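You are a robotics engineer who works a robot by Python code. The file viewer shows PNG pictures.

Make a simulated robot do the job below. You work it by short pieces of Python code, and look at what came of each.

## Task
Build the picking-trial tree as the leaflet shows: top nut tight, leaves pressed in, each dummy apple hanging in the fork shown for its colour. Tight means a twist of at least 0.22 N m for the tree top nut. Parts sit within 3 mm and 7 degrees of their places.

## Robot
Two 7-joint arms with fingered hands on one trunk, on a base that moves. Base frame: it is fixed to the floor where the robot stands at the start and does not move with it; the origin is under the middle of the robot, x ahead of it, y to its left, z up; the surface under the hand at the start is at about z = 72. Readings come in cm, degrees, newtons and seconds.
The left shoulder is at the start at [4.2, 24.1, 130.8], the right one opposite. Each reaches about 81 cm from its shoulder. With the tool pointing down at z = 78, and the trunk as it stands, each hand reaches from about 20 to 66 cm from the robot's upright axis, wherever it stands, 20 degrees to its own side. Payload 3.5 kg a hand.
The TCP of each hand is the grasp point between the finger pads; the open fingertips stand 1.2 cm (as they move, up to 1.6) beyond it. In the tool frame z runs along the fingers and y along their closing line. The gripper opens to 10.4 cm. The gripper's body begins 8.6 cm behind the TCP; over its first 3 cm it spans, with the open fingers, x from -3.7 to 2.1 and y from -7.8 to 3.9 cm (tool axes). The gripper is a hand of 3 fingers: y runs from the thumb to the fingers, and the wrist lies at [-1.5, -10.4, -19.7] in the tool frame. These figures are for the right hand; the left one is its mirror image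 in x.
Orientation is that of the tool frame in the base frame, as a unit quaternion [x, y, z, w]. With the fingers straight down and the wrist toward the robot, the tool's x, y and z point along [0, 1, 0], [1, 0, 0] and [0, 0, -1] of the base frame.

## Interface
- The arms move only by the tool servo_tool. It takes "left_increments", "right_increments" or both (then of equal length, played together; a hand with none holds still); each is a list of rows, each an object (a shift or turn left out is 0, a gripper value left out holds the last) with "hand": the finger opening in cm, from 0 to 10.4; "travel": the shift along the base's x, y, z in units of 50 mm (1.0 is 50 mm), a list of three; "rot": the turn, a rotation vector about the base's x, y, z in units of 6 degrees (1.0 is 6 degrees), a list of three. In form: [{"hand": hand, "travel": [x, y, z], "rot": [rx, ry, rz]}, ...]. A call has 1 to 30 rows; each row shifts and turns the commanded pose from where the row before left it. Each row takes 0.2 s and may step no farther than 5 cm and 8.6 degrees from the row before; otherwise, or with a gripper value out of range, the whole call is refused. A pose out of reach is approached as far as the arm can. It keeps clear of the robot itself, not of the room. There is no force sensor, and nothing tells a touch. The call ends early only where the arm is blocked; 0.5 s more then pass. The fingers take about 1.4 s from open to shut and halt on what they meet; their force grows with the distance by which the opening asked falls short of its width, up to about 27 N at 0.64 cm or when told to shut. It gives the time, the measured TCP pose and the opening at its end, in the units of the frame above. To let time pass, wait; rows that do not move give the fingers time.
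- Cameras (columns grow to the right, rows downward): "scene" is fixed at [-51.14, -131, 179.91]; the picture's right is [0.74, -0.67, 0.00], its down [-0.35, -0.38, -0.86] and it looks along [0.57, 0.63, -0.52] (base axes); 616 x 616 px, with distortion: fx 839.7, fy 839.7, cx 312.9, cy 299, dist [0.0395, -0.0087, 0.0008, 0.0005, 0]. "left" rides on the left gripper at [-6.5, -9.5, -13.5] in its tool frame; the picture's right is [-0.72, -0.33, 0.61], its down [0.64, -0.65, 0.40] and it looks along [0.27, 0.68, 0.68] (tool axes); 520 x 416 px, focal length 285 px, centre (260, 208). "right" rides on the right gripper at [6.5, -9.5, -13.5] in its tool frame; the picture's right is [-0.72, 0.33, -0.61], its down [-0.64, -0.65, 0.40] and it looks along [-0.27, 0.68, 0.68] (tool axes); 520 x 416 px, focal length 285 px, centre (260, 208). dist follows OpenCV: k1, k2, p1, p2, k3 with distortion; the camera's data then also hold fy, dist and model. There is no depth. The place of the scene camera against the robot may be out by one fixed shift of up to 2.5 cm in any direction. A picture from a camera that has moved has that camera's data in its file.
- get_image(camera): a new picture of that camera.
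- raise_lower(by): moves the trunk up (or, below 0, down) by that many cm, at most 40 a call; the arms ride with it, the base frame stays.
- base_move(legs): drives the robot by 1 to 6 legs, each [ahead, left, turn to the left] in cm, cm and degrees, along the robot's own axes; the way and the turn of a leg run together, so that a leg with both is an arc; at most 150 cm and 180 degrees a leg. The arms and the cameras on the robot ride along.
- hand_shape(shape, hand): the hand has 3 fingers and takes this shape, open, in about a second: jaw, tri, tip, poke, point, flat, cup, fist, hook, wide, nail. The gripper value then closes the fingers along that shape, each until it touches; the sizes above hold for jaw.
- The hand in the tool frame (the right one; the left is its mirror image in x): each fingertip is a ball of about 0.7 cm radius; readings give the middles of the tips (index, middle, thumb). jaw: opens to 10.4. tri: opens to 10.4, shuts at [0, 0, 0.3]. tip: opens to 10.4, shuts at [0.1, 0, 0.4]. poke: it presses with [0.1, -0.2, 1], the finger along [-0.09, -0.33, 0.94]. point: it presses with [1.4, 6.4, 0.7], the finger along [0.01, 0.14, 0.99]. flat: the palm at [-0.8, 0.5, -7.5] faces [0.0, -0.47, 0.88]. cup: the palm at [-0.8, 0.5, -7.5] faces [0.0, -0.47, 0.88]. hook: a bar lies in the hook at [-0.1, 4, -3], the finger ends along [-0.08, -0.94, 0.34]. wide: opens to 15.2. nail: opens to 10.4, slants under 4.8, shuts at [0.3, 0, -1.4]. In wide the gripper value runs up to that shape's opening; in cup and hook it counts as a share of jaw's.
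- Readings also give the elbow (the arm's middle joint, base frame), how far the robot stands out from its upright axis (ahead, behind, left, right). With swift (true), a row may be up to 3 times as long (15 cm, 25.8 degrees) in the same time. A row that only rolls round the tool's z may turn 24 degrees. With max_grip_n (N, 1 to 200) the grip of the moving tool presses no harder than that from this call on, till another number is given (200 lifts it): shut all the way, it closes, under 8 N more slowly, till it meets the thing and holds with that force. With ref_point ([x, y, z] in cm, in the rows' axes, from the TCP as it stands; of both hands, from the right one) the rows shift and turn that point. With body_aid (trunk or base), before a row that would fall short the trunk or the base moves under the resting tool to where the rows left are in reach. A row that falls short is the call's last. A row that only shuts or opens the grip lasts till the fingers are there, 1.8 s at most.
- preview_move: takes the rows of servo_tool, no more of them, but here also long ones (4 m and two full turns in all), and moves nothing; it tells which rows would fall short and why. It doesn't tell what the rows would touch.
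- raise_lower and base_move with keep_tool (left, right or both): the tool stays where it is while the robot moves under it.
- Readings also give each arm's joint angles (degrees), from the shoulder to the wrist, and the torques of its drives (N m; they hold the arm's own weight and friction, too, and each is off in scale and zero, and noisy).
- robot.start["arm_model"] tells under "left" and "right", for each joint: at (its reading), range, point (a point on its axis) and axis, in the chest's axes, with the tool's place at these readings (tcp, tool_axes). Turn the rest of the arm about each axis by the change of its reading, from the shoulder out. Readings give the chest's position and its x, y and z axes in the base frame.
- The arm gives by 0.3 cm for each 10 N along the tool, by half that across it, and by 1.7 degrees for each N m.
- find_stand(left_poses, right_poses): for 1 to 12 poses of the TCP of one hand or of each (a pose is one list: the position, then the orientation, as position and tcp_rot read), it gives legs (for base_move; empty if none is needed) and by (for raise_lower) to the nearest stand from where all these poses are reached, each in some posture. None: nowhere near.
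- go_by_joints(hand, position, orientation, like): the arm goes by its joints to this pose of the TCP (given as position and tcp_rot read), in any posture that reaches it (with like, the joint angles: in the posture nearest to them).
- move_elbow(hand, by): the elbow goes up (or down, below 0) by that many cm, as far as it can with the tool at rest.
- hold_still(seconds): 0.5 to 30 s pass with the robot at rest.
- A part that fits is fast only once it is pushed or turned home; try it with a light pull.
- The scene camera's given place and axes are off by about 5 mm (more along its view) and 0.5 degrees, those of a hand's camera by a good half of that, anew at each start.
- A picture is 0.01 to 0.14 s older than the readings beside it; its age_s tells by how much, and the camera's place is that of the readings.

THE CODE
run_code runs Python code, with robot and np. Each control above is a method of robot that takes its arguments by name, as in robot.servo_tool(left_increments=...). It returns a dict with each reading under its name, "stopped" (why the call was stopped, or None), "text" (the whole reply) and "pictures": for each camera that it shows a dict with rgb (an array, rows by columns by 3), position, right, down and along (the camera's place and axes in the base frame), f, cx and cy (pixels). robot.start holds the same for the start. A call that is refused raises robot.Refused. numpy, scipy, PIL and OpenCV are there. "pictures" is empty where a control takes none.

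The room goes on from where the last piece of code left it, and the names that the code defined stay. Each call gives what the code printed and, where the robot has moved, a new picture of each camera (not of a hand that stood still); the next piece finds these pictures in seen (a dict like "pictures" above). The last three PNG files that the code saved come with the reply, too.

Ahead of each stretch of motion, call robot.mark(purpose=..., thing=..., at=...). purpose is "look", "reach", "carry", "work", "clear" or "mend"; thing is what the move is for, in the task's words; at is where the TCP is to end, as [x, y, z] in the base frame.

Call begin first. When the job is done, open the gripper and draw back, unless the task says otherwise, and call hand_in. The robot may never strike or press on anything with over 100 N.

Request:
begin()

```text
The code runs in /workdir/runs/start0.
t: 0.0
left_position: [41.1, 3.31, 104.43]
left_tcp_rot: [0.707, 0.707, 0.0, 0.0]
left_finger_gap: 10.37
left_shape: jaw
left_fingertips: [[-0.64, 5.76, 0.27], [1.11, 5.88, 0.41], [-0.05, -5.82, 0.12]]
left_joint angles: [29.2, -1.5, -42.1, 122.0, -9.5, -114.3, 37.4]
left_joint torques: [8.69, -3.96, 1.32, 3.79, -0.31, 0.47, 0.08]
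left_elbow: [19.17, 21.23, 104.71]
right_position: [36.46, -28.33, 100.22]
right_tcp_rot: [0.707, 0.707, 0.0, 0.0]
right_finger_gap: 10.35
right_shape: jaw
right_fingertips: [[0.53, 5.76, 0.25], [-1.09, 5.89, 0.41], [-0.06, -5.93, 0.18]]
right_joint angles: [-1.6, 31.4, 0.9, 140.6, 23.4, -93.9, 23.2]
right_joint torques: [4.1, 5.71, 1.98, 2.37, -0.17, 0.43, 0.08]
right_elbow: [4.53, -39.81, 104.79]
trunk travel left (down, up): [-40.3, 35.1]
robot x, y, heading: [-0.43, 0.07, 0.0]
stands out: [48.4, 24.0, 30.4, 46.8]
chest position: [2.04, 0.03, 130.94]
chest axes: [[0.9982, 0.0, -0.0599], [0.0, 1.0, 0.0], [0.0599, 0.0, 0.9982]]
at 0 s; pictures: scene, right, left
```

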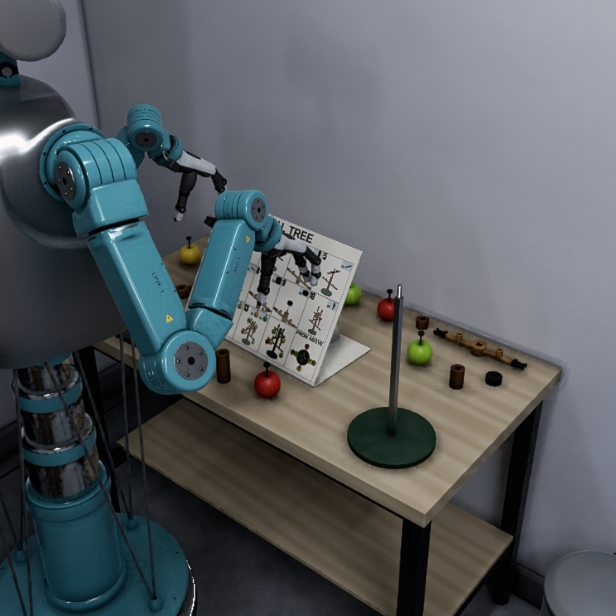

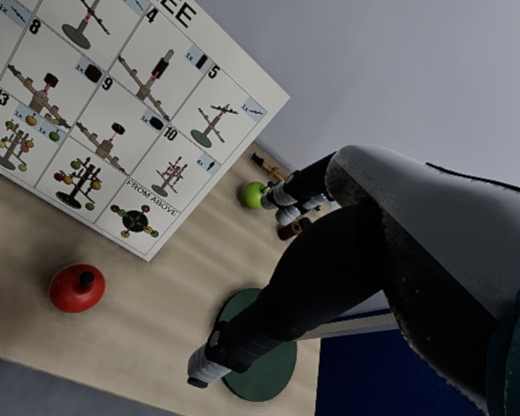

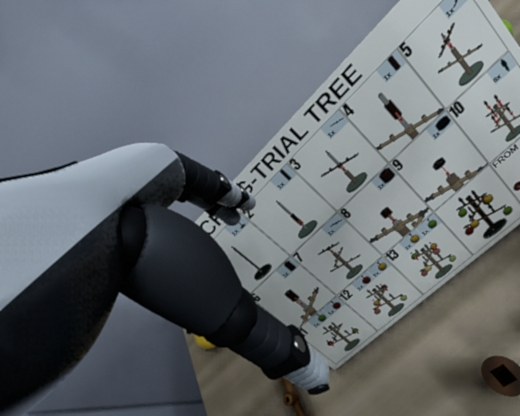

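```python
import cv2, os, json
from PIL import Image
print(os.getcwd())
print(robot.start.keys())
P=robot.start['pictures']
for k,v in P.items():
    print(k,{a:(b if a!='rgb' else b.shape) for a,b in v.items()})
print(json.dumps(robot.start['arm_model']))
def save(img,name,scale=1,box=None):
    im=Image.fromarray(img)
    if box: im=im.crop(box)
    im=im.resize((int(im.width*scale),int(im.height*scale)),Image.LANCZOS)
    im.save(name)
save(P['scene']['rgb'],'s.png',3,(130,170,580,490))
save(P['left']['rgb'],'l.png',3,(170,0,520,416))
save(P['right']['rgb'],'r.png',3,(0,0,350,416))
```

```text
/workdir/runs/start0
dict_keys(['stopped', 'text', 't', 'left_position', 'left_tcp_rot', 'left_finger_gap', 'left_shape', 'left_fingertips', 'left_joint angles', 'left_joint torques', 'left_elbow', 'right_position', 'right_tcp_rot', 'right_finger_gap', 'right_shape', 'right_fingertips', 'right_joint angles', 'right_joint torques', 'right_elbow', 'trunk travel left (down, up)', 'robot x, y, heading', 'stands out', 'chest position', 'chest axes', 'pictures', 'arm_model'])
scene {'position': array([ -51.14, -131.  ,  179.91]), 'right': array([ 0.7413, -0.6712,  0.    ]), 'down': array([-0.3471, -0.3833, -0.8559]), 'along': array([ 0.5745,  0.6345, -0.5171]), 'f': 839.7, 'cx': 312.9, 'cy': 299.0, 'fy': 839.7, 'dist': array([ 0.0395, -0.0087,  0.0008,  0.0005,  0.    ]), 'model': 'radial', 'age_s': 0.05, 'rgb': (616, 616, 3)}
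right {'position': array([ 26.84, -21.82, 113.71]), 'right': array([ 0.3261, -0.7194,  0.6133]), 'down': array([-0.6532, -0.6404, -0.404 ]), 'along': array([ 0.6834, -0.2689, -0.6788]), 'f': 285.3, 'cx': 260.0, 'cy': 208.0, 'age_s': 0.05, 'rgb': (416, 520, 3)}
left {'position': array([ 31.22,  -3.17, 117.85]), 'right': array([-0.3268, -0.7194, -0.6129]), 'down': array([-0.6528,  0.6408, -0.4041]), 'along': array([ 0.6835,  0.268 , -0.679 ]), 'f': 285.3, 'cx': 260.0, 'cy': 208.0, 'age_s': 0.024, 'rgb': (416, 520, 3)}
{"left": {"at": [29.17, -1.48, -42.08, 122.05, -9.45, -114.32, 37.44], "range": [[-66.0, 170.0], [-23.0, 147.0], [-147.0, 147.0], [2.0, 144.0], [-164.0, 164.0], [-115.0, 115.0], [-172.0, 172.0]], "point": [[2.0, 17.35, 0.0], [2.0, 24.05, 0.0], [6.41, 23.82, -7.9], [18.53, 21.35, -25.24], [23.22, 15.33, -19.82], [28.59, 4.84, -5.01], [32.16, 4.84, -9.19]], "axis": [[0.0, -1.0, 0.0], [0.8732, 0.0, 0.4874], [-0.4872, 0.0259, 0.8729], [-0.5945, -0.742, -0.3098], [-0.2837, 0.5541, -0.7827], [-0.4629, -0.7939, -0.3943], [-0.6484, 0.0, 0.7613]], "slides": [false, false, false, false, false, false, false], "tcp": [40.19, 3.33, -24.07], "tool_axes": [[0.0, 1.0, 0.0001], [0.9982, 0.0, 0.0597], [0.0597, 0.0001, -0.9982]]}, "right": {"at": [-1.63, 31.36, 0.88, 140.56, 23.42, -93.89, 23.2], "range": [[-66.0, 170.0], [-23.0, 147.0], [-147.0, 147.0], [2.0, 144.0], [-164.0, 164.0], [-115.0, 115.0], [-172.0, 172.0]], "point": [[2.0, -17.35, 0.0], [2.0, -24.05, 0.0], [1.78, -28.76, -7.72], [4.14, -39.78, -25.8], [12.14, -37.26, -21.65], [24.52, -29.81, -9.42], [28.08, -29.81, -13.61]], "axis": [[0.0, -1.0, 0.0], [-0.9996, 0.0, 0.0285], [-0.0243, -0.5204, -0.8536], [-0.0005, -0.8539, 0.5205], [0.6539, 0.3935, 0.6461], [0.3003, -0.9189, 0.2557], [0.6484, 0.0, -0.7613]], "slides":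 [false, false, false, false, false, false, false], "tcp": [36.12, -28.3, -28.49], "tool_axes": [[-0.0005, 1.0, -0.0004], [0.9982, 0.0005, 0.0597], [0.0597, -0.0004, -0.9982]]}}
at 0 s; pictures: s.png, l.png, r.png
```

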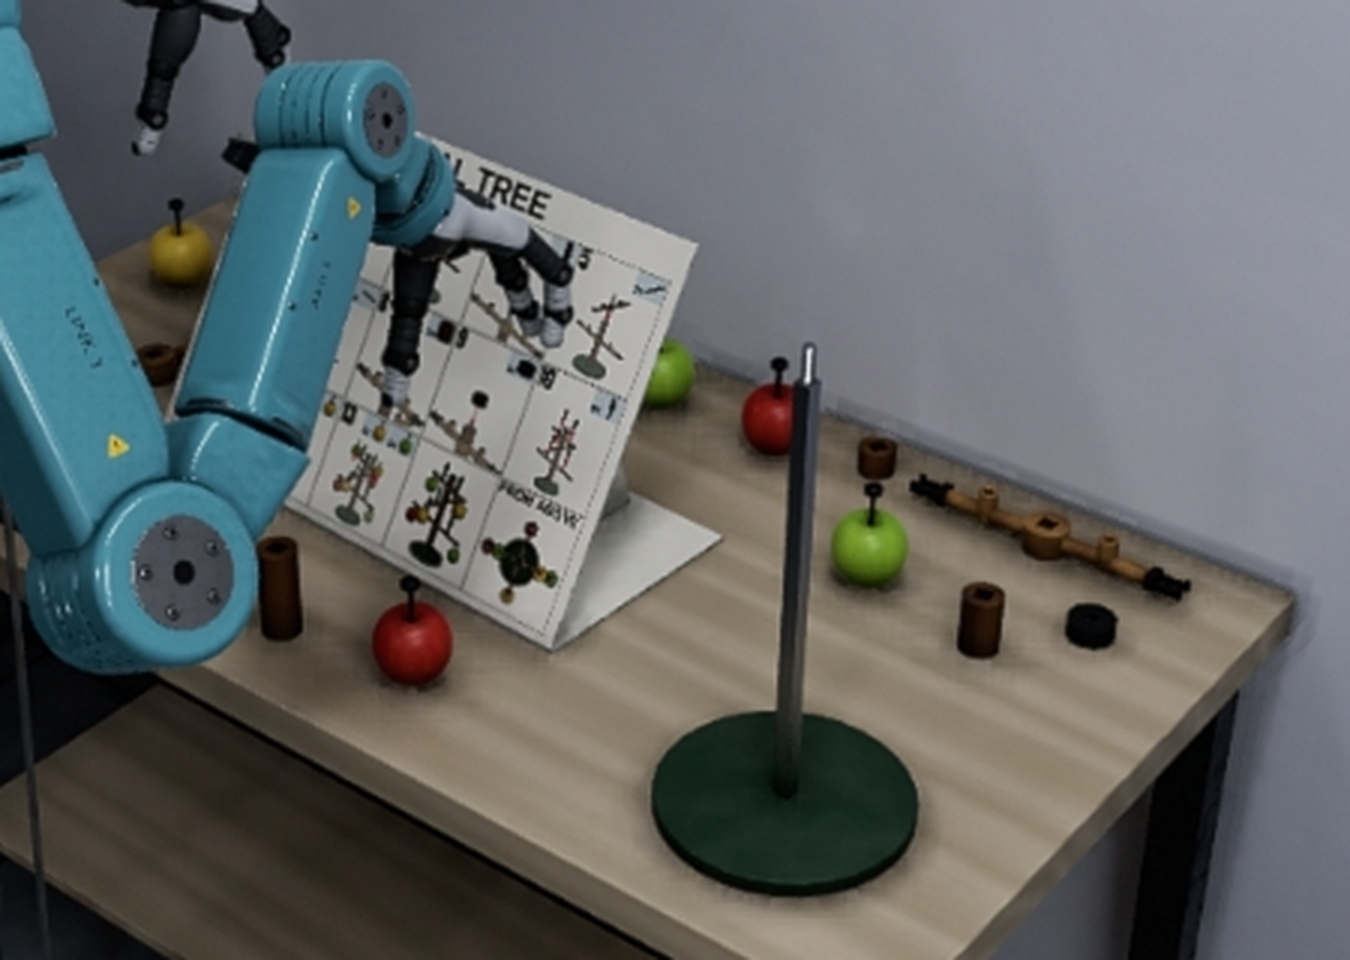

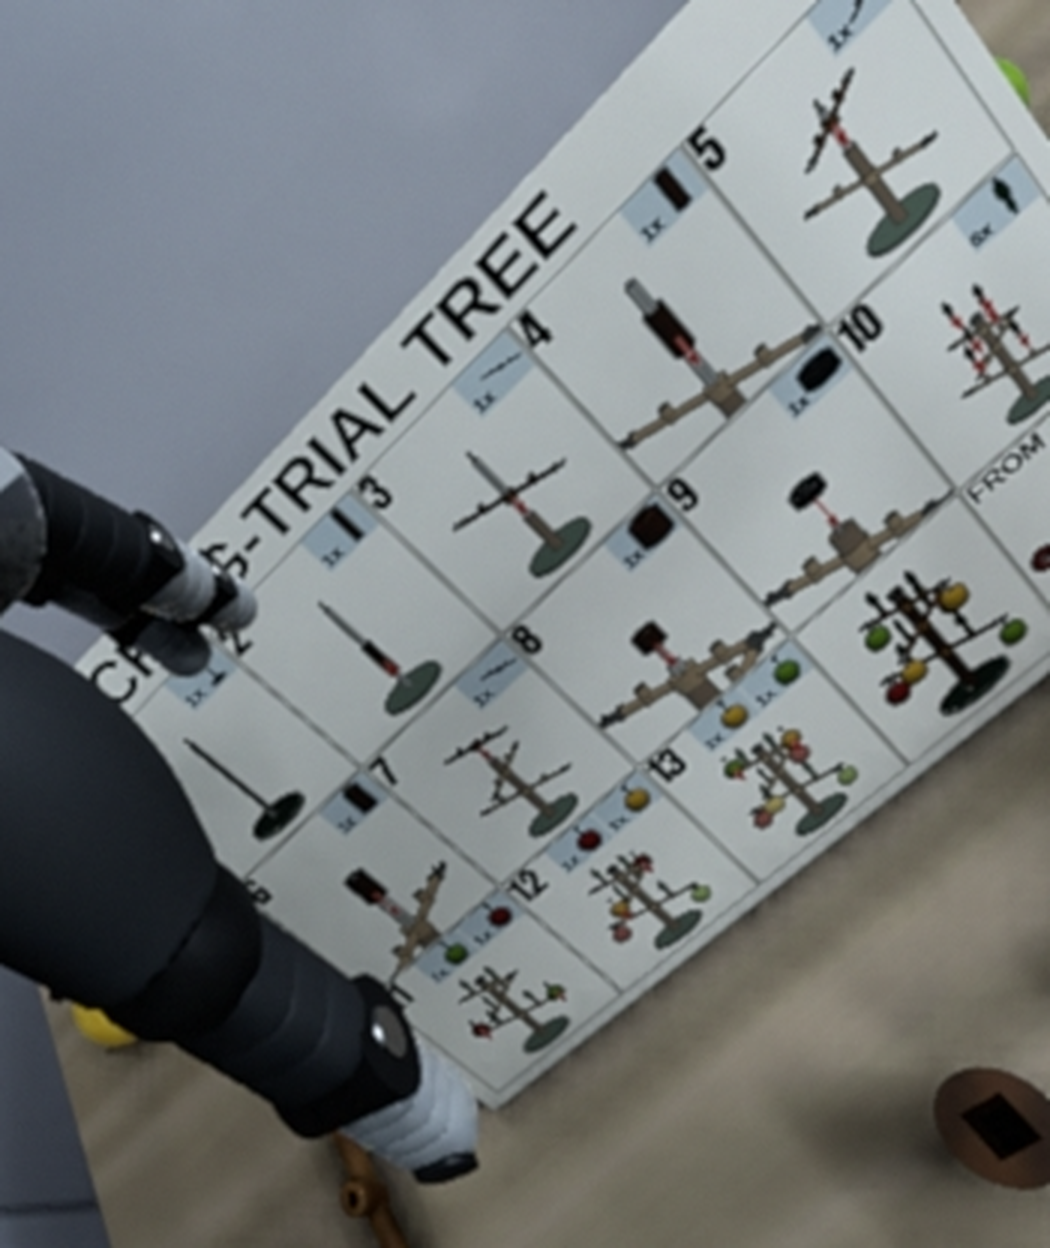

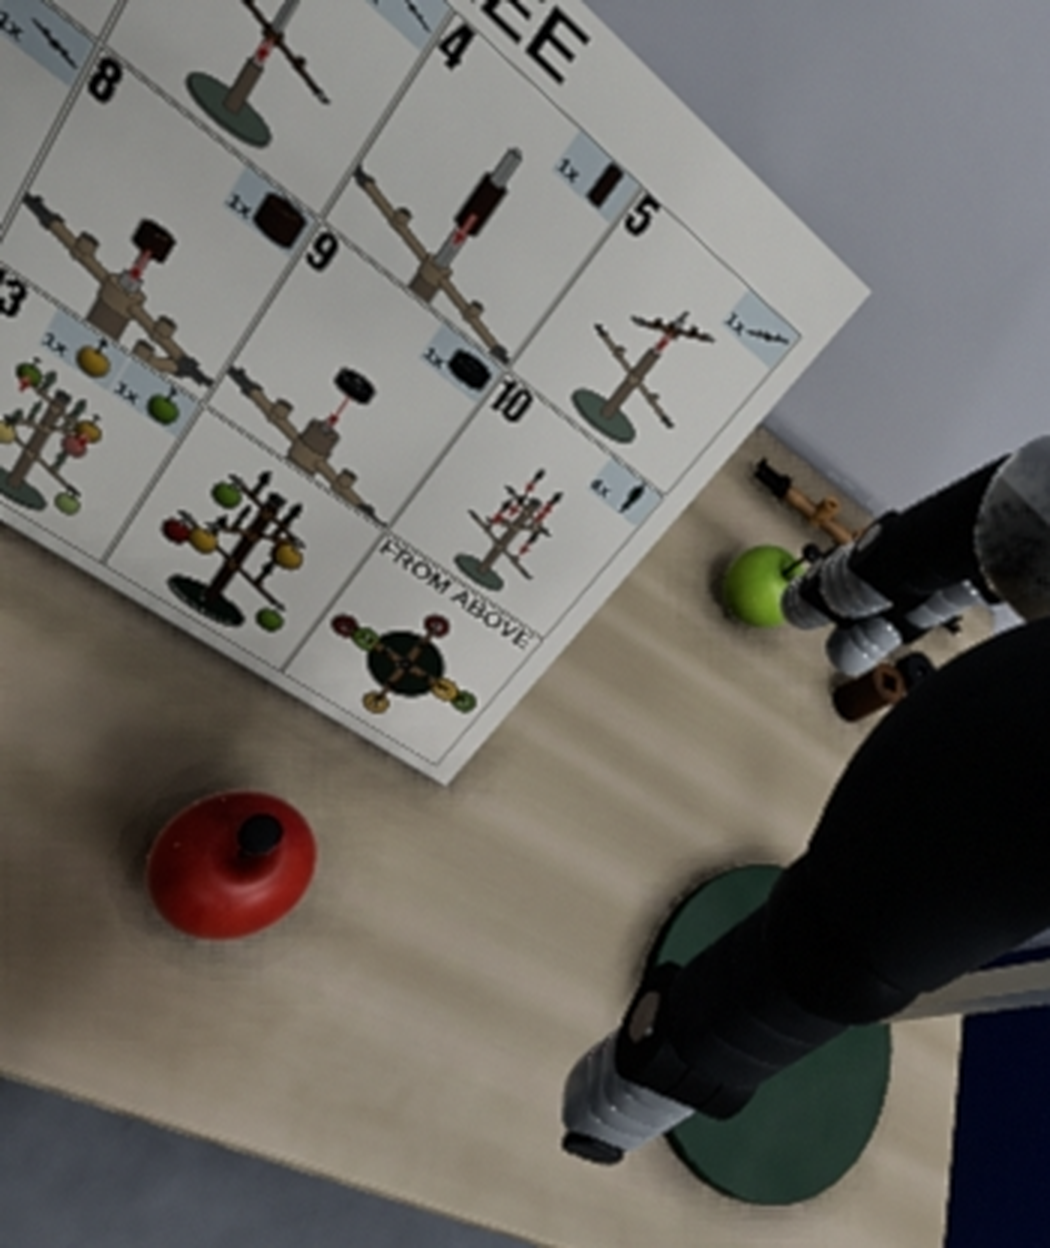

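```python
from scipy.spatial.transform import Rotation as Rot
from scipy.optimize import least_squares
np.set_printoptions(precision=2,suppress=True,linewidth=150)
def camR(c): 
    M=np.array([c['right'],c['down'],c['along']],float)
    U,_,Vt=np.linalg.svd(M); return U@Vt
def Kmat(c): return np.array([[c['f'],0,c['cx']],[0,c.get('fy',c['f']),c['cy']],[0,0,1.]])
def ray(c,uv):
    uv=np.array(uv,float)
    if 'dist' in c and c['dist'] is not None:
        p=cv2.undistortPoints(uv.reshape(1,1,2),Kmat(c),np.array(c['dist'],float)).ravel()
    else: p=np.array([(uv[0]-c['cx'])/c['f'],(uv[1]-c['cy'])/c['f']])
    d=camR(c).T@np.array([p[0],p[1],1.]); return d/np.linalg.norm(d)
def proj(c,X):
    X=np.array(X,float); one=X.ndim==1; X=X.reshape(-1,3)
    q=(X-np.array(c['position']))@camR(c).T
    x=q[:,0]/q[:,2]; y=q[:,1]/q[:,2]
    if 'dist' in c and c['dist'] is not None:
        k1,k2,p1,p2,k3=c['dist']; r2=x*x+y*y; s=1+k1*r2+k2*r2**2+k3*r2**3
        x,y=x*s+2*p1*x*y+p2*(r2+2*x*x), y*s+p1*(r2+2*y*y)+2*p2*x*y
    o=np.stack([c['f']*x+c['cx'],c.get('fy',c['f'])*y+c['cy']],1)
    return o[0] if one else o
def onz(c,uv,z):
    d=ray(c,uv); p=np.array(c['position'],float); return p+d*(z-p[2])/d[2]
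def tri(obs):
    A=np.zeros((3,3));b=np.zeros(3)
    for c,uv in obs:
        d=ray(c,uv);M=np.eye(3)-np.outer(d,d);A+=M;b+=M@np.array(c['position'])
    X=np.linalg.solve(A,b)
    return X,[np.round(proj(c,X)-np.array(uv),1) for c,uv in obs]
def grab(cam,n=1):
    ims=[]
    for i in range(n):
        r=robot.get_image(camera=cam); c=r['pictures'][cam]; ims.append(c['rgb'].astype(np.float32))
    c=dict(c); c['rgb']=np.clip(np.mean(ims,0)+.5,0,255).astype(np.uint8); return c
S0=grab('scene',4);L0=grab('left',4);R0=grab('right',4)
print(S0['position'],L0['position'],R0['position'])
print('bottom right',tri([(S0,(314,386.5)),(R0,(149,261.5))]))
print('top right',tri([(S0,(362.5,251)),(R0,(290.5,97))]))
print('bottom left',onz(L0,(335.5,369),72))
print('apple red',tri([(S0,(266.5,365)),(R0,(86.5,278.5))]))
print('apple green',tri([(S0,(421,333.3)),(R0,(270.5,185))]))
for n,uv in dict(base=(392,435),corner1=(426,516),corner2=(561,369),spacerL=(223.5,380),spacerM=(456.5,386),spacerS=(422,327),nut=(493.5,382),br=(479,353),redA=(267,395),greenA=(420,363),redB=(388,319),greenB=(350,304),yel=(190,263)).items(): print(n,onz(S0,uv,72))
```

```text
[ -51.14 -131.    179.91] [ 31.22  -3.17 117.85] [ 26.84 -21.82 113.71]
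bottom right (array([ 44.39, -26.19,  72.9 ]), [array([ 1.1, -0.7]), array([-1.8,  1.1])])
top right (array([ 58.57, -24.91,  99.11]), [array([-0.2,  1.2]), array([ 1.3, -2.1])])
bottom left [41.02 15.67 72.  ]
apple red (array([ 35.95, -21.32,  79.92]), [array([ 2. , -0.7]), array([-4.6,  2.1])])
apple green (array([ 67.1 , -34.92,  80.25]), [array([-0.2,  0.3]), array([ 0.3, -0.3])])
base [ 45.67 -47.14  72.  ]
corner1 [ 34.41 -65.76  72.  ]
corner2 [ 89.01 -56.65  72.  ]
spacerL [ 32.04 -10.6   72.  ]
spacerM [ 67.38 -45.41  72.  ]
spacerS [ 79.23 -25.27  72.  ]
nut [ 74.32 -49.77  72.  ]
br [ 80.64 -40.94  72.  ]
redA [ 35.62 -20.9   72.  ]
greenA [ 67.94 -34.66  72.  ]
redB [ 75.85 -17.49  72.  ]
greenB [73.92 -6.49 72.  ]
yel [56.89 37.26 72.  ]
at 0 s; pictures: none, as the robot has not moved
```

```python
BR=np.array([44.39,-26.19,72.5]);TR=np.array([58.57,-24.91,99.11]);BL=np.array([41.02,15.67,72.5])
def rect(c,ppc=32):
    ex=(BR-BL);W=np.linalg.norm(ex);ex/=W
    ey=BR-TR;ey-=ex*(ey@ex);H=np.linalg.norm(ey);ey/=H
    TL=BL-ey*H
    u,v=np.meshgrid(np.arange(-1,W+1,1/ppc),np.arange(-1,H+1,1/ppc))
    X=TL+u[...,None]*ex+v[...,None]*ey
    uv=proj(c,X.reshape(-1,3)).reshape(*u.shape,2).astype(np.float32)
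    return cv2.remap(c['rgb'],uv[...,0],uv[...,1],cv2.INTER_LANCZOS4)
def gam(im,g=0.7): return (255*(im/255.)**g).astype(np.uint8)
save(gam(rect(L0)),'l.png');save(gam(rect(R0)),'r.png');save(gam(rect(S0)),'s.png')
```

```text
at 0 s; pictures: l.png, r.png, s.png
```

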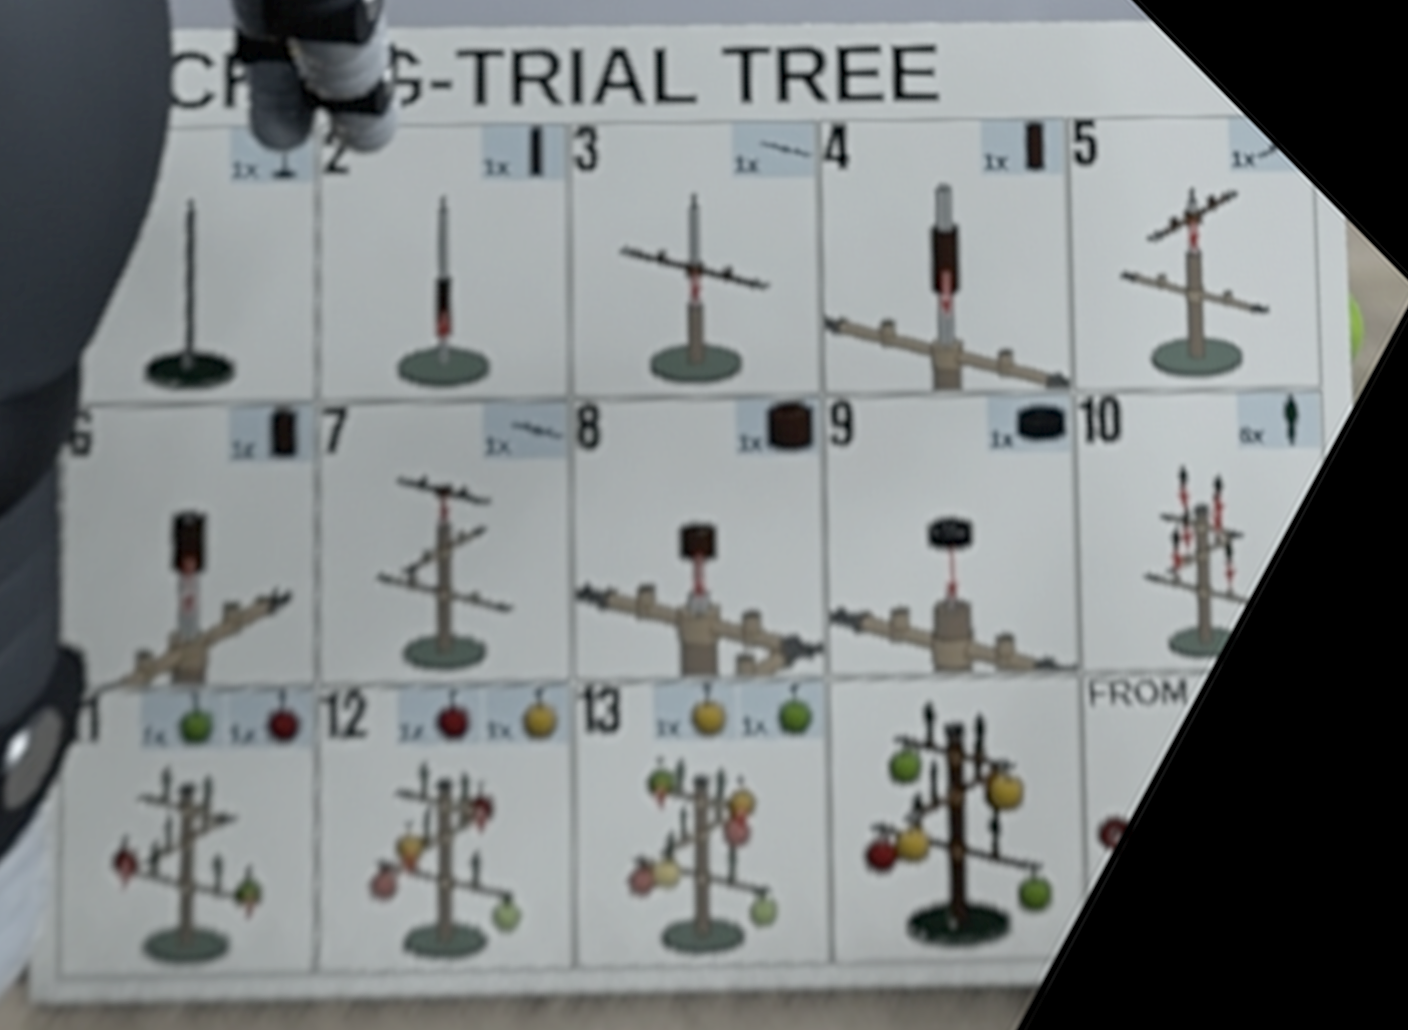

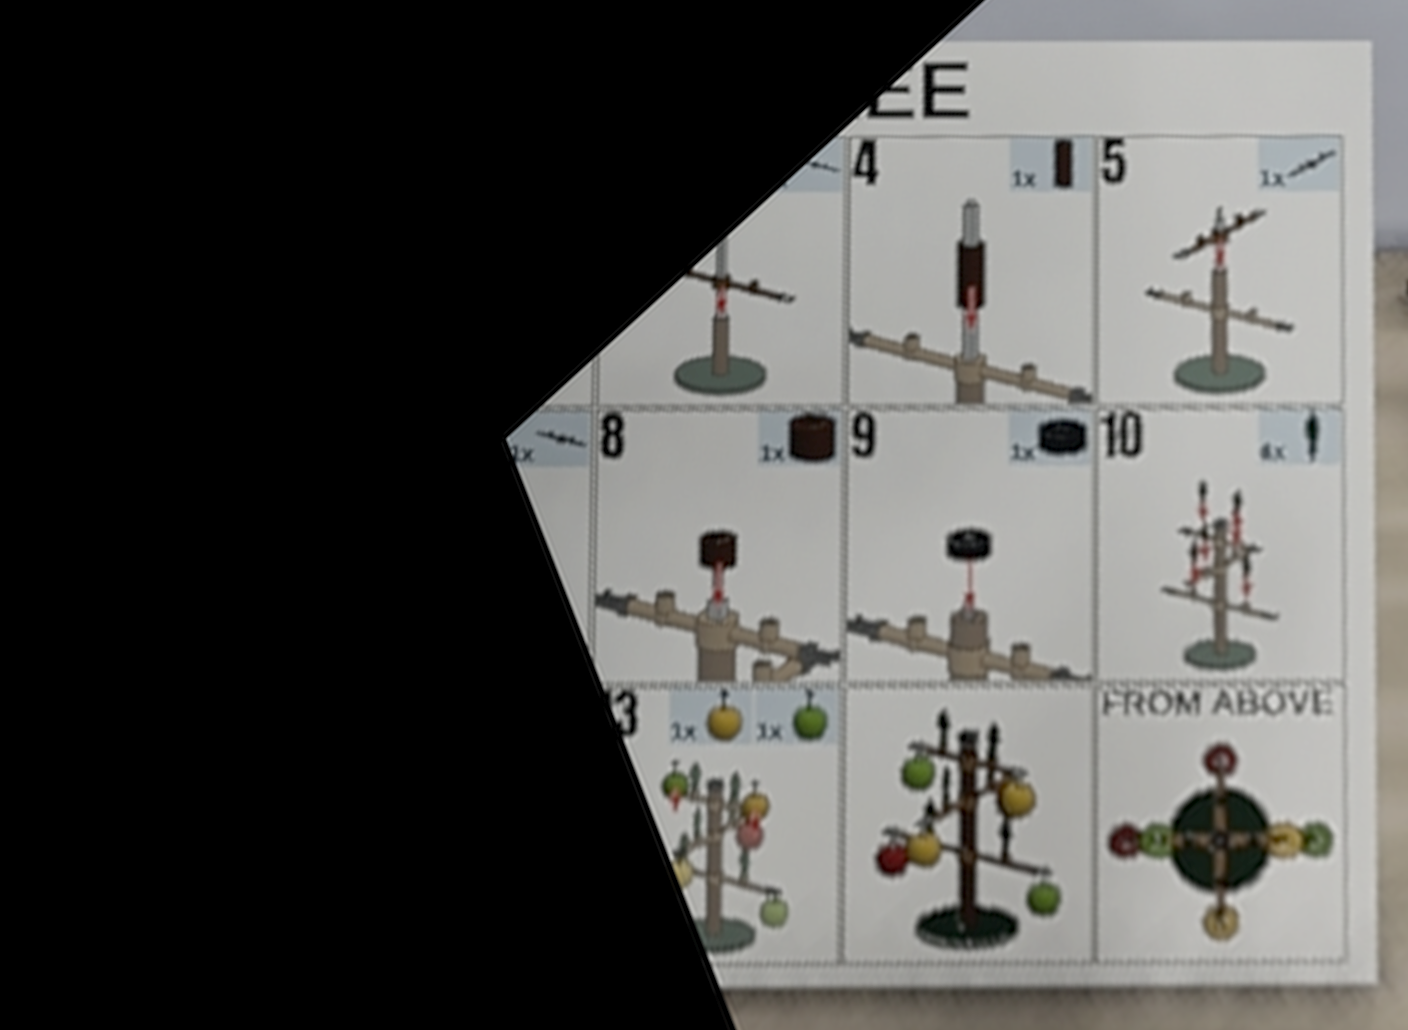

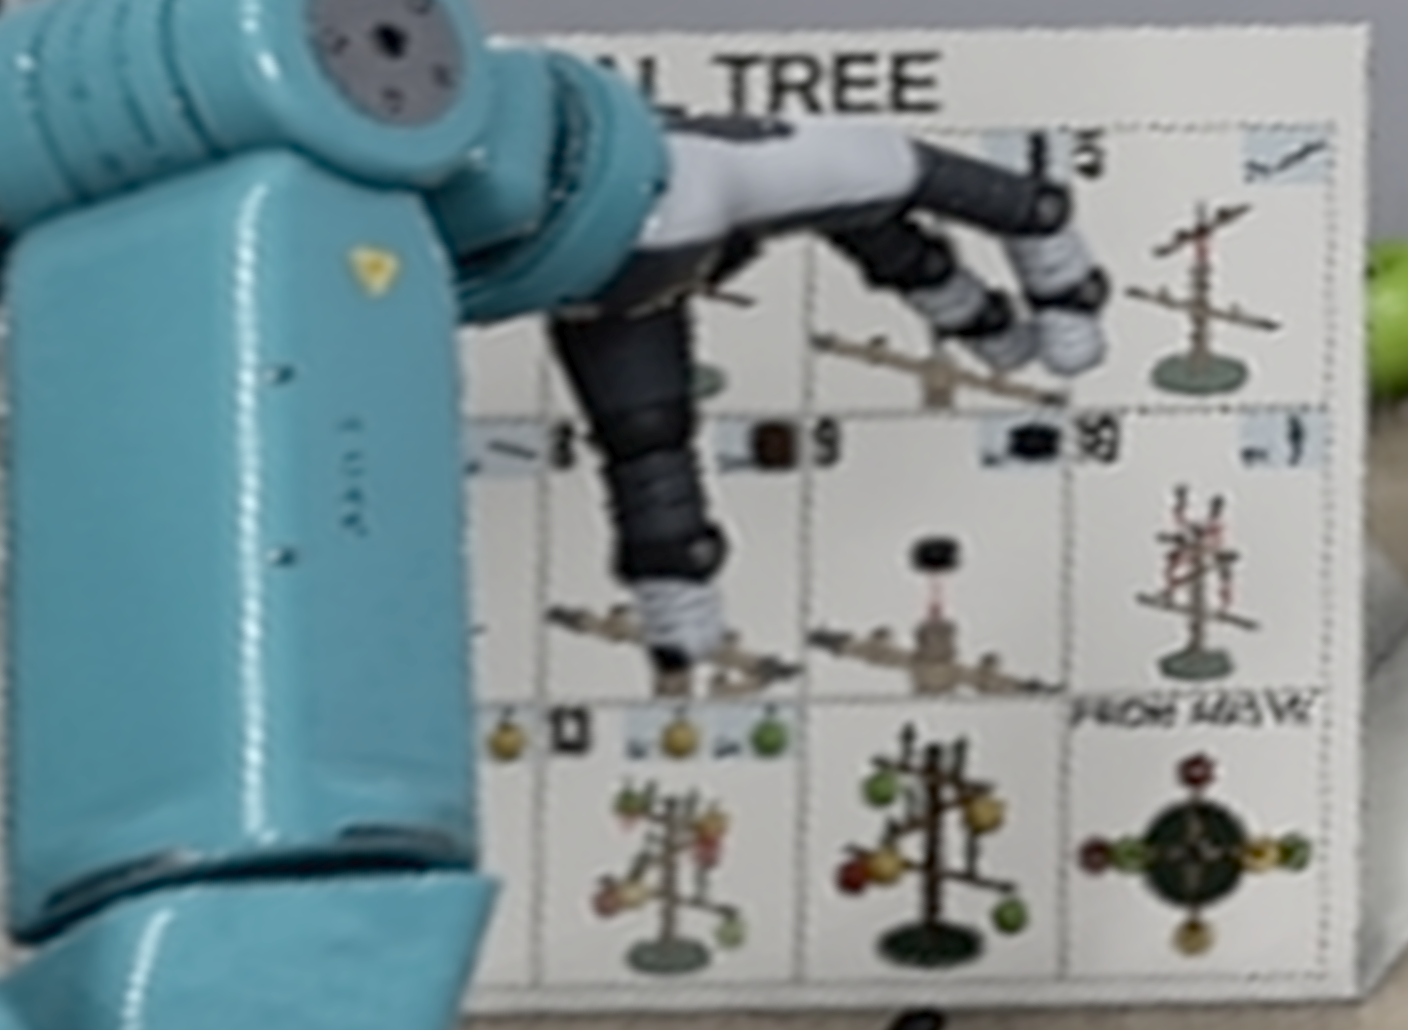

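```python
def crop(c,box,scale=6,name='c.png',g=0.7,marks=None,grid=10):
    img=c['rgb'] if isinstance(c,dict) else c
    x0,y0,x1,y1=box
    x0=max(0,int(x0));y0=max(0,int(y0));x1=min(img.shape[1],int(x1));y1=min(img.shape[0],int(y1))
    im=cv2.resize(gam(img[y0:y1,x0:x1],g),None,fx=scale,fy=scale,interpolation=cv2.INTER_CUBIC)
    im=np.ascontiguousarray(im)
    tf=lambda u,v:(int(round((u-x0+.5)*scale-.5)),int(round((v-y0+.5)*scale-.5)))
    if grid:
        for u in range((x0//grid+1)*grid,x1,grid):
            p=tf(u,y0);cv2.line(im,(p[0],0),(p[0],8),(255,255,0),1);cv2.putText(im,str(u),(p[0]-12,20),0,0.4,(255,255,0),1)
        for v in range((y0//grid+1)*grid,y1,grid):
            p=tf(x0,v);cv2.line(im,(0,p[1]),(8,p[1]),(255,255,0),1);cv2.putText(im,str(v),(10,p[1]+4),0,0.4,(255,255,0),1)
    if marks is not None:
        for m in marks:
            m=np.array(m,float)
            if m.ndim==1: cv2.drawMarker(im,tf(*m),(0,255,255),cv2.MARKER_CROSS,9,1)
            else: cv2.polylines(im,[np.array([tf(*q) for q in m],np.int32)],False,(0,255,255),1,cv2.LINE_AA)
    if name: Image.fromarray(im).save(name)
    return im
crop(S0,(370,275,540,400),8,'a.png')
crop(S0,(100,200,300,410),5,'b.png')
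crop(S0,(335,370,455,480),8,'c.png')
```

```text
at 0 s; pictures: a.png, b.png, c.png
```

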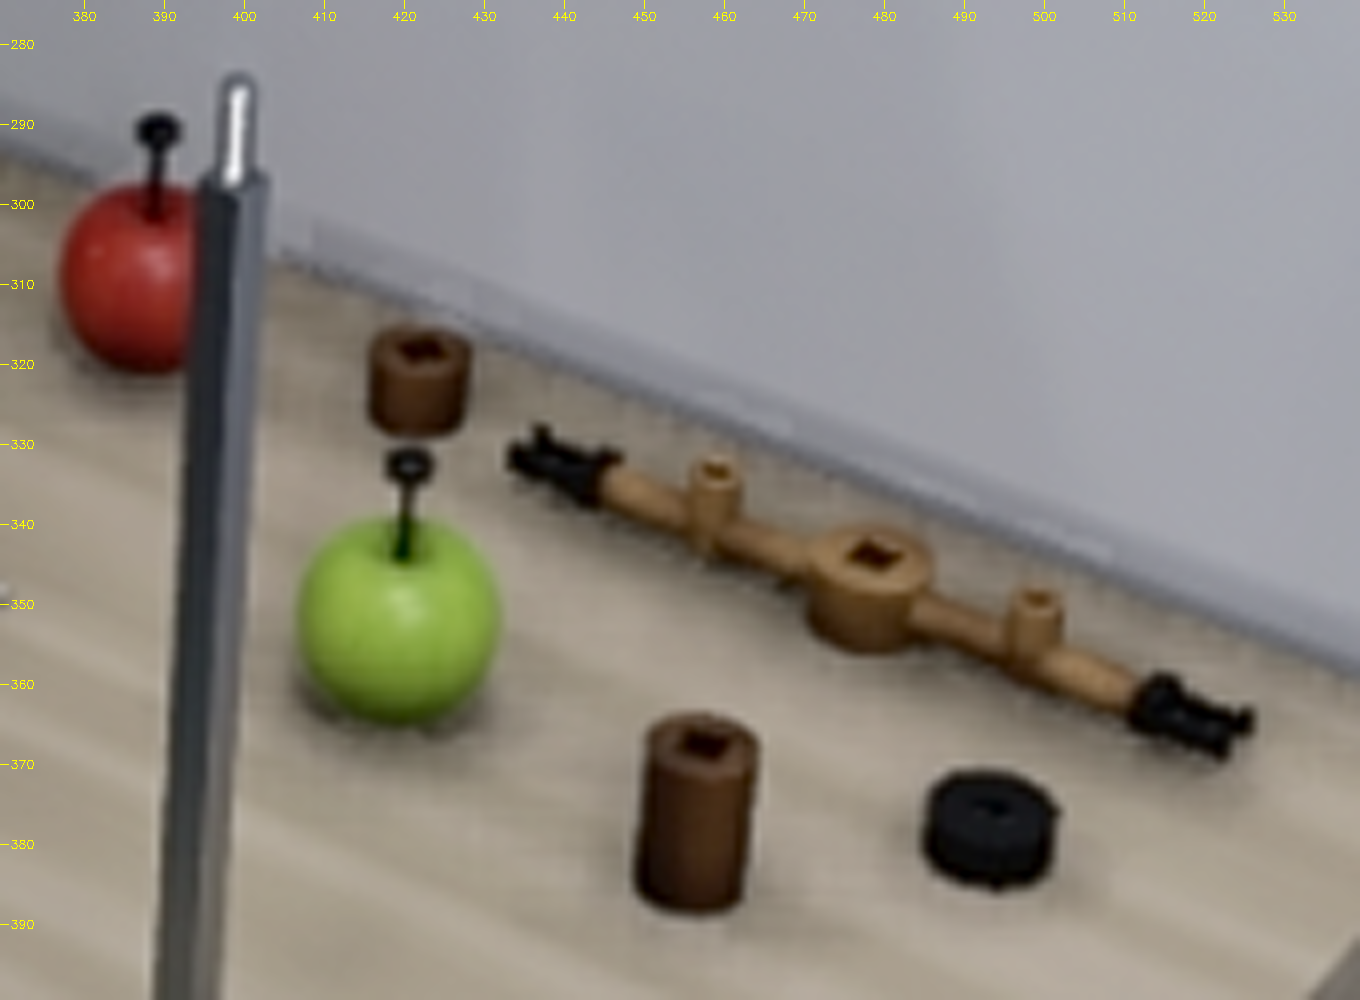

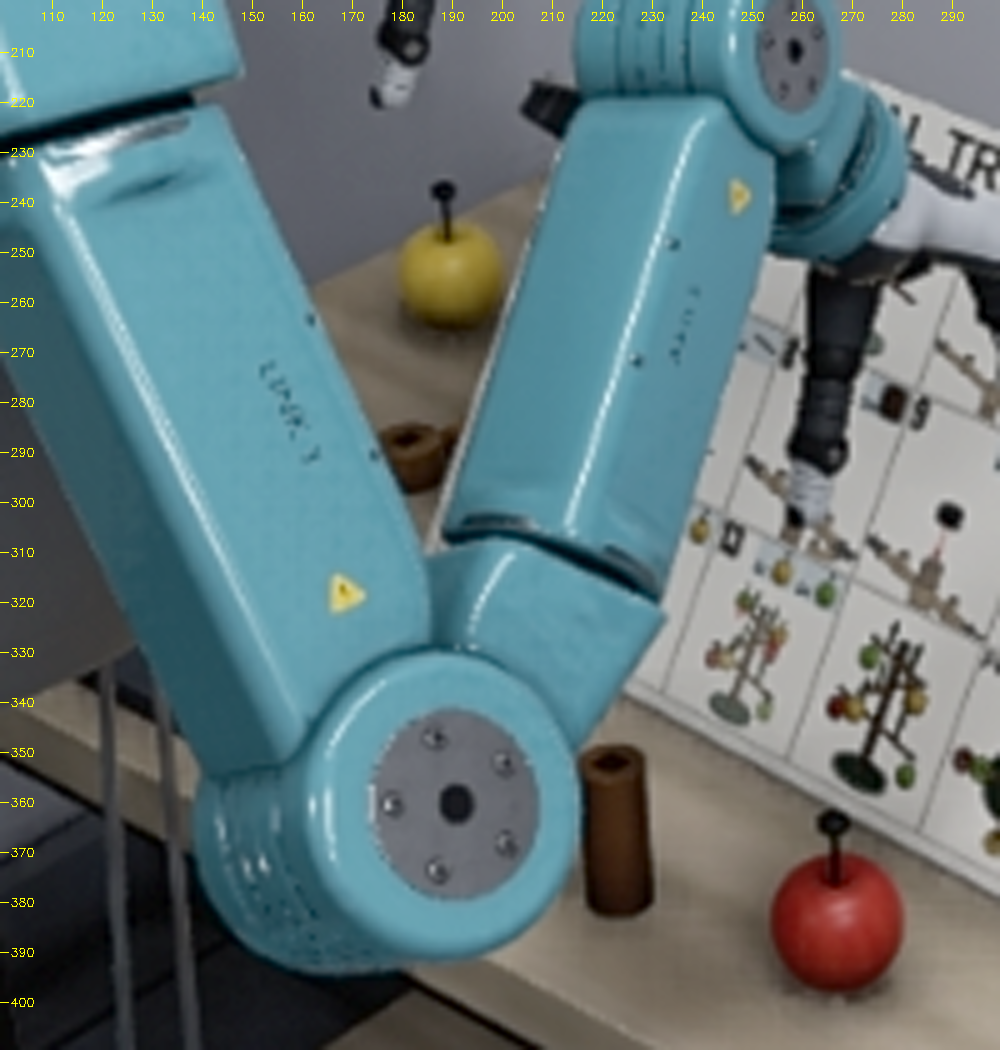

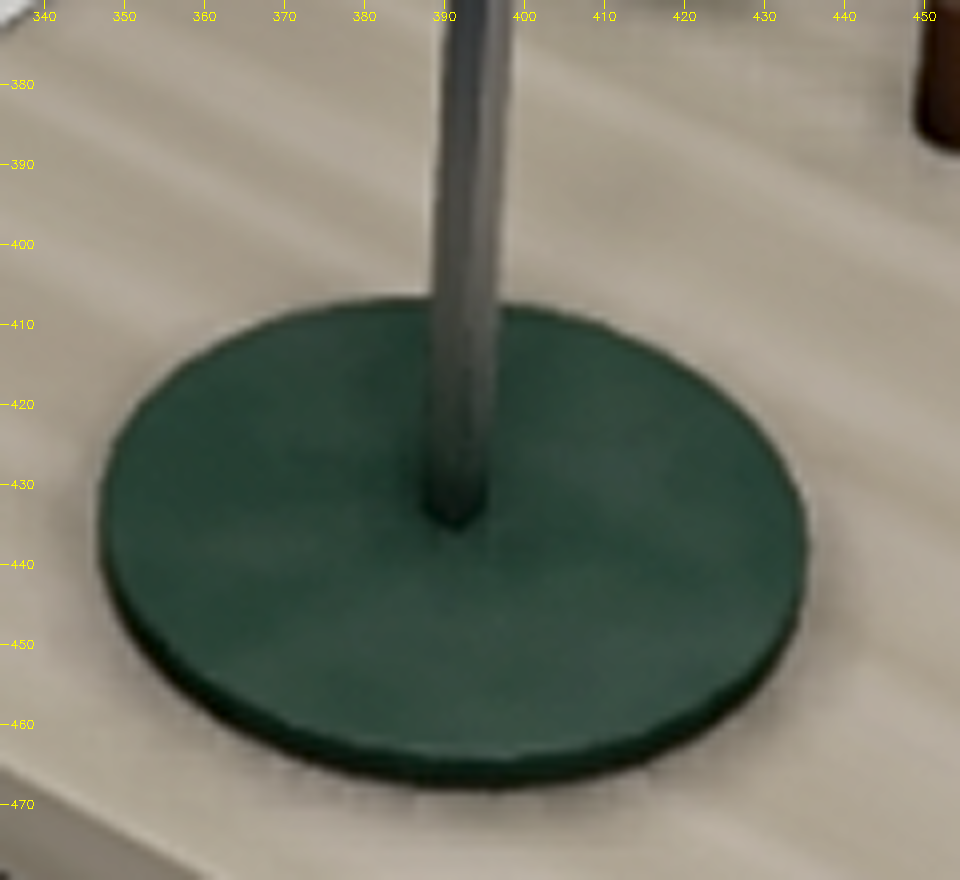

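```python
def height(c,uvb,uvt,z0=72):
    b=onz(c,uvb,z0)
    r=least_squares(lambda z:proj(c,[b[0],b[1],z[0]])-np.array(uvt),[80.])
    return b,r.x[0],r.fun
def width(c,X,px): return px*((np.array(X)-c['position'])@camR(c)[2])/c['f']
print('pole sq',height(S0,(391.3,433),(398.7,297),72.8),'tip',height(S0,(391.3,433),(399.3,284.5),72.8))
print('pole diag',width(S0,[45,-47,100],9),'stud',width(S0,[45,-47,102],4.7),'base',width(S0,[45,-47,73],89))
print('sleeve front',height(S0,(223.5,379.5),(221.8,352)),width(S0,[32,-10,72],13.3))
print('sleeve mid',height(S0,(455.7,384.5),(457.3,367.7)),width(S0,[67,-45,72],14))
print('sleeve small',height(S0,(421.5,326),(422,318.3)),width(S0,[79,-25,72],12.5))
print('nut',height(S0,(493,381),(493.5,375.3)),width(S0,[74,-50,72],16.3))
print('hub',height(S0,(477.5,351.5),(478.3,344)),width(S0,[80,-41,72],15.5))
a=onz(S0,(434,331),73);b=onz(S0,(525,367),73);print(a,b,np.linalg.norm(a-b))
a=onz(S0,(459,333.5),75);b=onz(S0,(499.3,349.7),75);print(a,b,np.linalg.norm(a-b))
print('apple',width(S0,[67,-35,74],25.5),onz(S0,(419.3,352),74.5), height(S0,(419.3,352),(420.6,332.5),74.5))
print(tri([(S0,(221.8,352)),(L0,(503.5,375.5))]))
print('hub left',onz(S0,(181.5,287.5),74),'socket', onz(L0,(289.5,398.5),75))
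crop(L0,(400,300,520,416),8,'a.png');crop(L0,(170,300,350,416),6,'b.png');crop(R0,(170,120,420,416),4,'c.png')
```

```text
pole sq (array([ 45.29, -47.26,  72.8 ]), np.float64(103.70530813478716), array([0.95, 0.06])) tip (array([ 45.29, -47.26,  72.8 ]), np.float64(106.24825196040747), array([1.13, 0.07]))
pole diag 1.6061035368640275 stud 0.8329542618535247 base 17.362391885700717
sleeve front (array([ 32.15, -10.46,  72.  ]), np.float64(79.15227392847534), array([-0.15,  0.01])) 2.856339463183753
sleeve mid (array([ 67.66, -44.96,  72.  ]), np.float64(76.37525604128085), array([0.21, 0.02])) 2.9716612898467867
sleeve small (array([ 79.46, -24.9 ,  72.  ]), np.float64(74.14822974264372), array([0.11, 0.01])) 2.9447945474737867
nut (array([ 74.53, -49.48,  72.  ]), np.float64(73.4934151927043), array([0.27, 0.04])) 3.476342873745983
hub (array([ 80.86, -40.34,  72.  ]), np.float64(74.03151358388529), array([0.11, 0.01])) 3.4747587190583142
[ 78.8  -29.24  73.  ] [ 82.57 -51.74  73.  ] 22.81673578349098
[ 79.77 -35.59  75.  ] [ 81.28 -45.62  75.  ] 10.136569741414515
apple 5.5739422180623395 [ 68.18 -34.02  74.5 ] (array([ 68.18, -34.02,  74.5 ]), np.float64(79.62033967060238), array([0.24, 0.02]))
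(array([33.89, -3.66, 74.63]), [array([-11.3,   0.9]), array([ -4.8, -25.9])])
hub left [45.96 25.06 74.  ] socket [40.27 23.14 75.  ]
at 0 s; pictures: a.png, b.png, c.png
```

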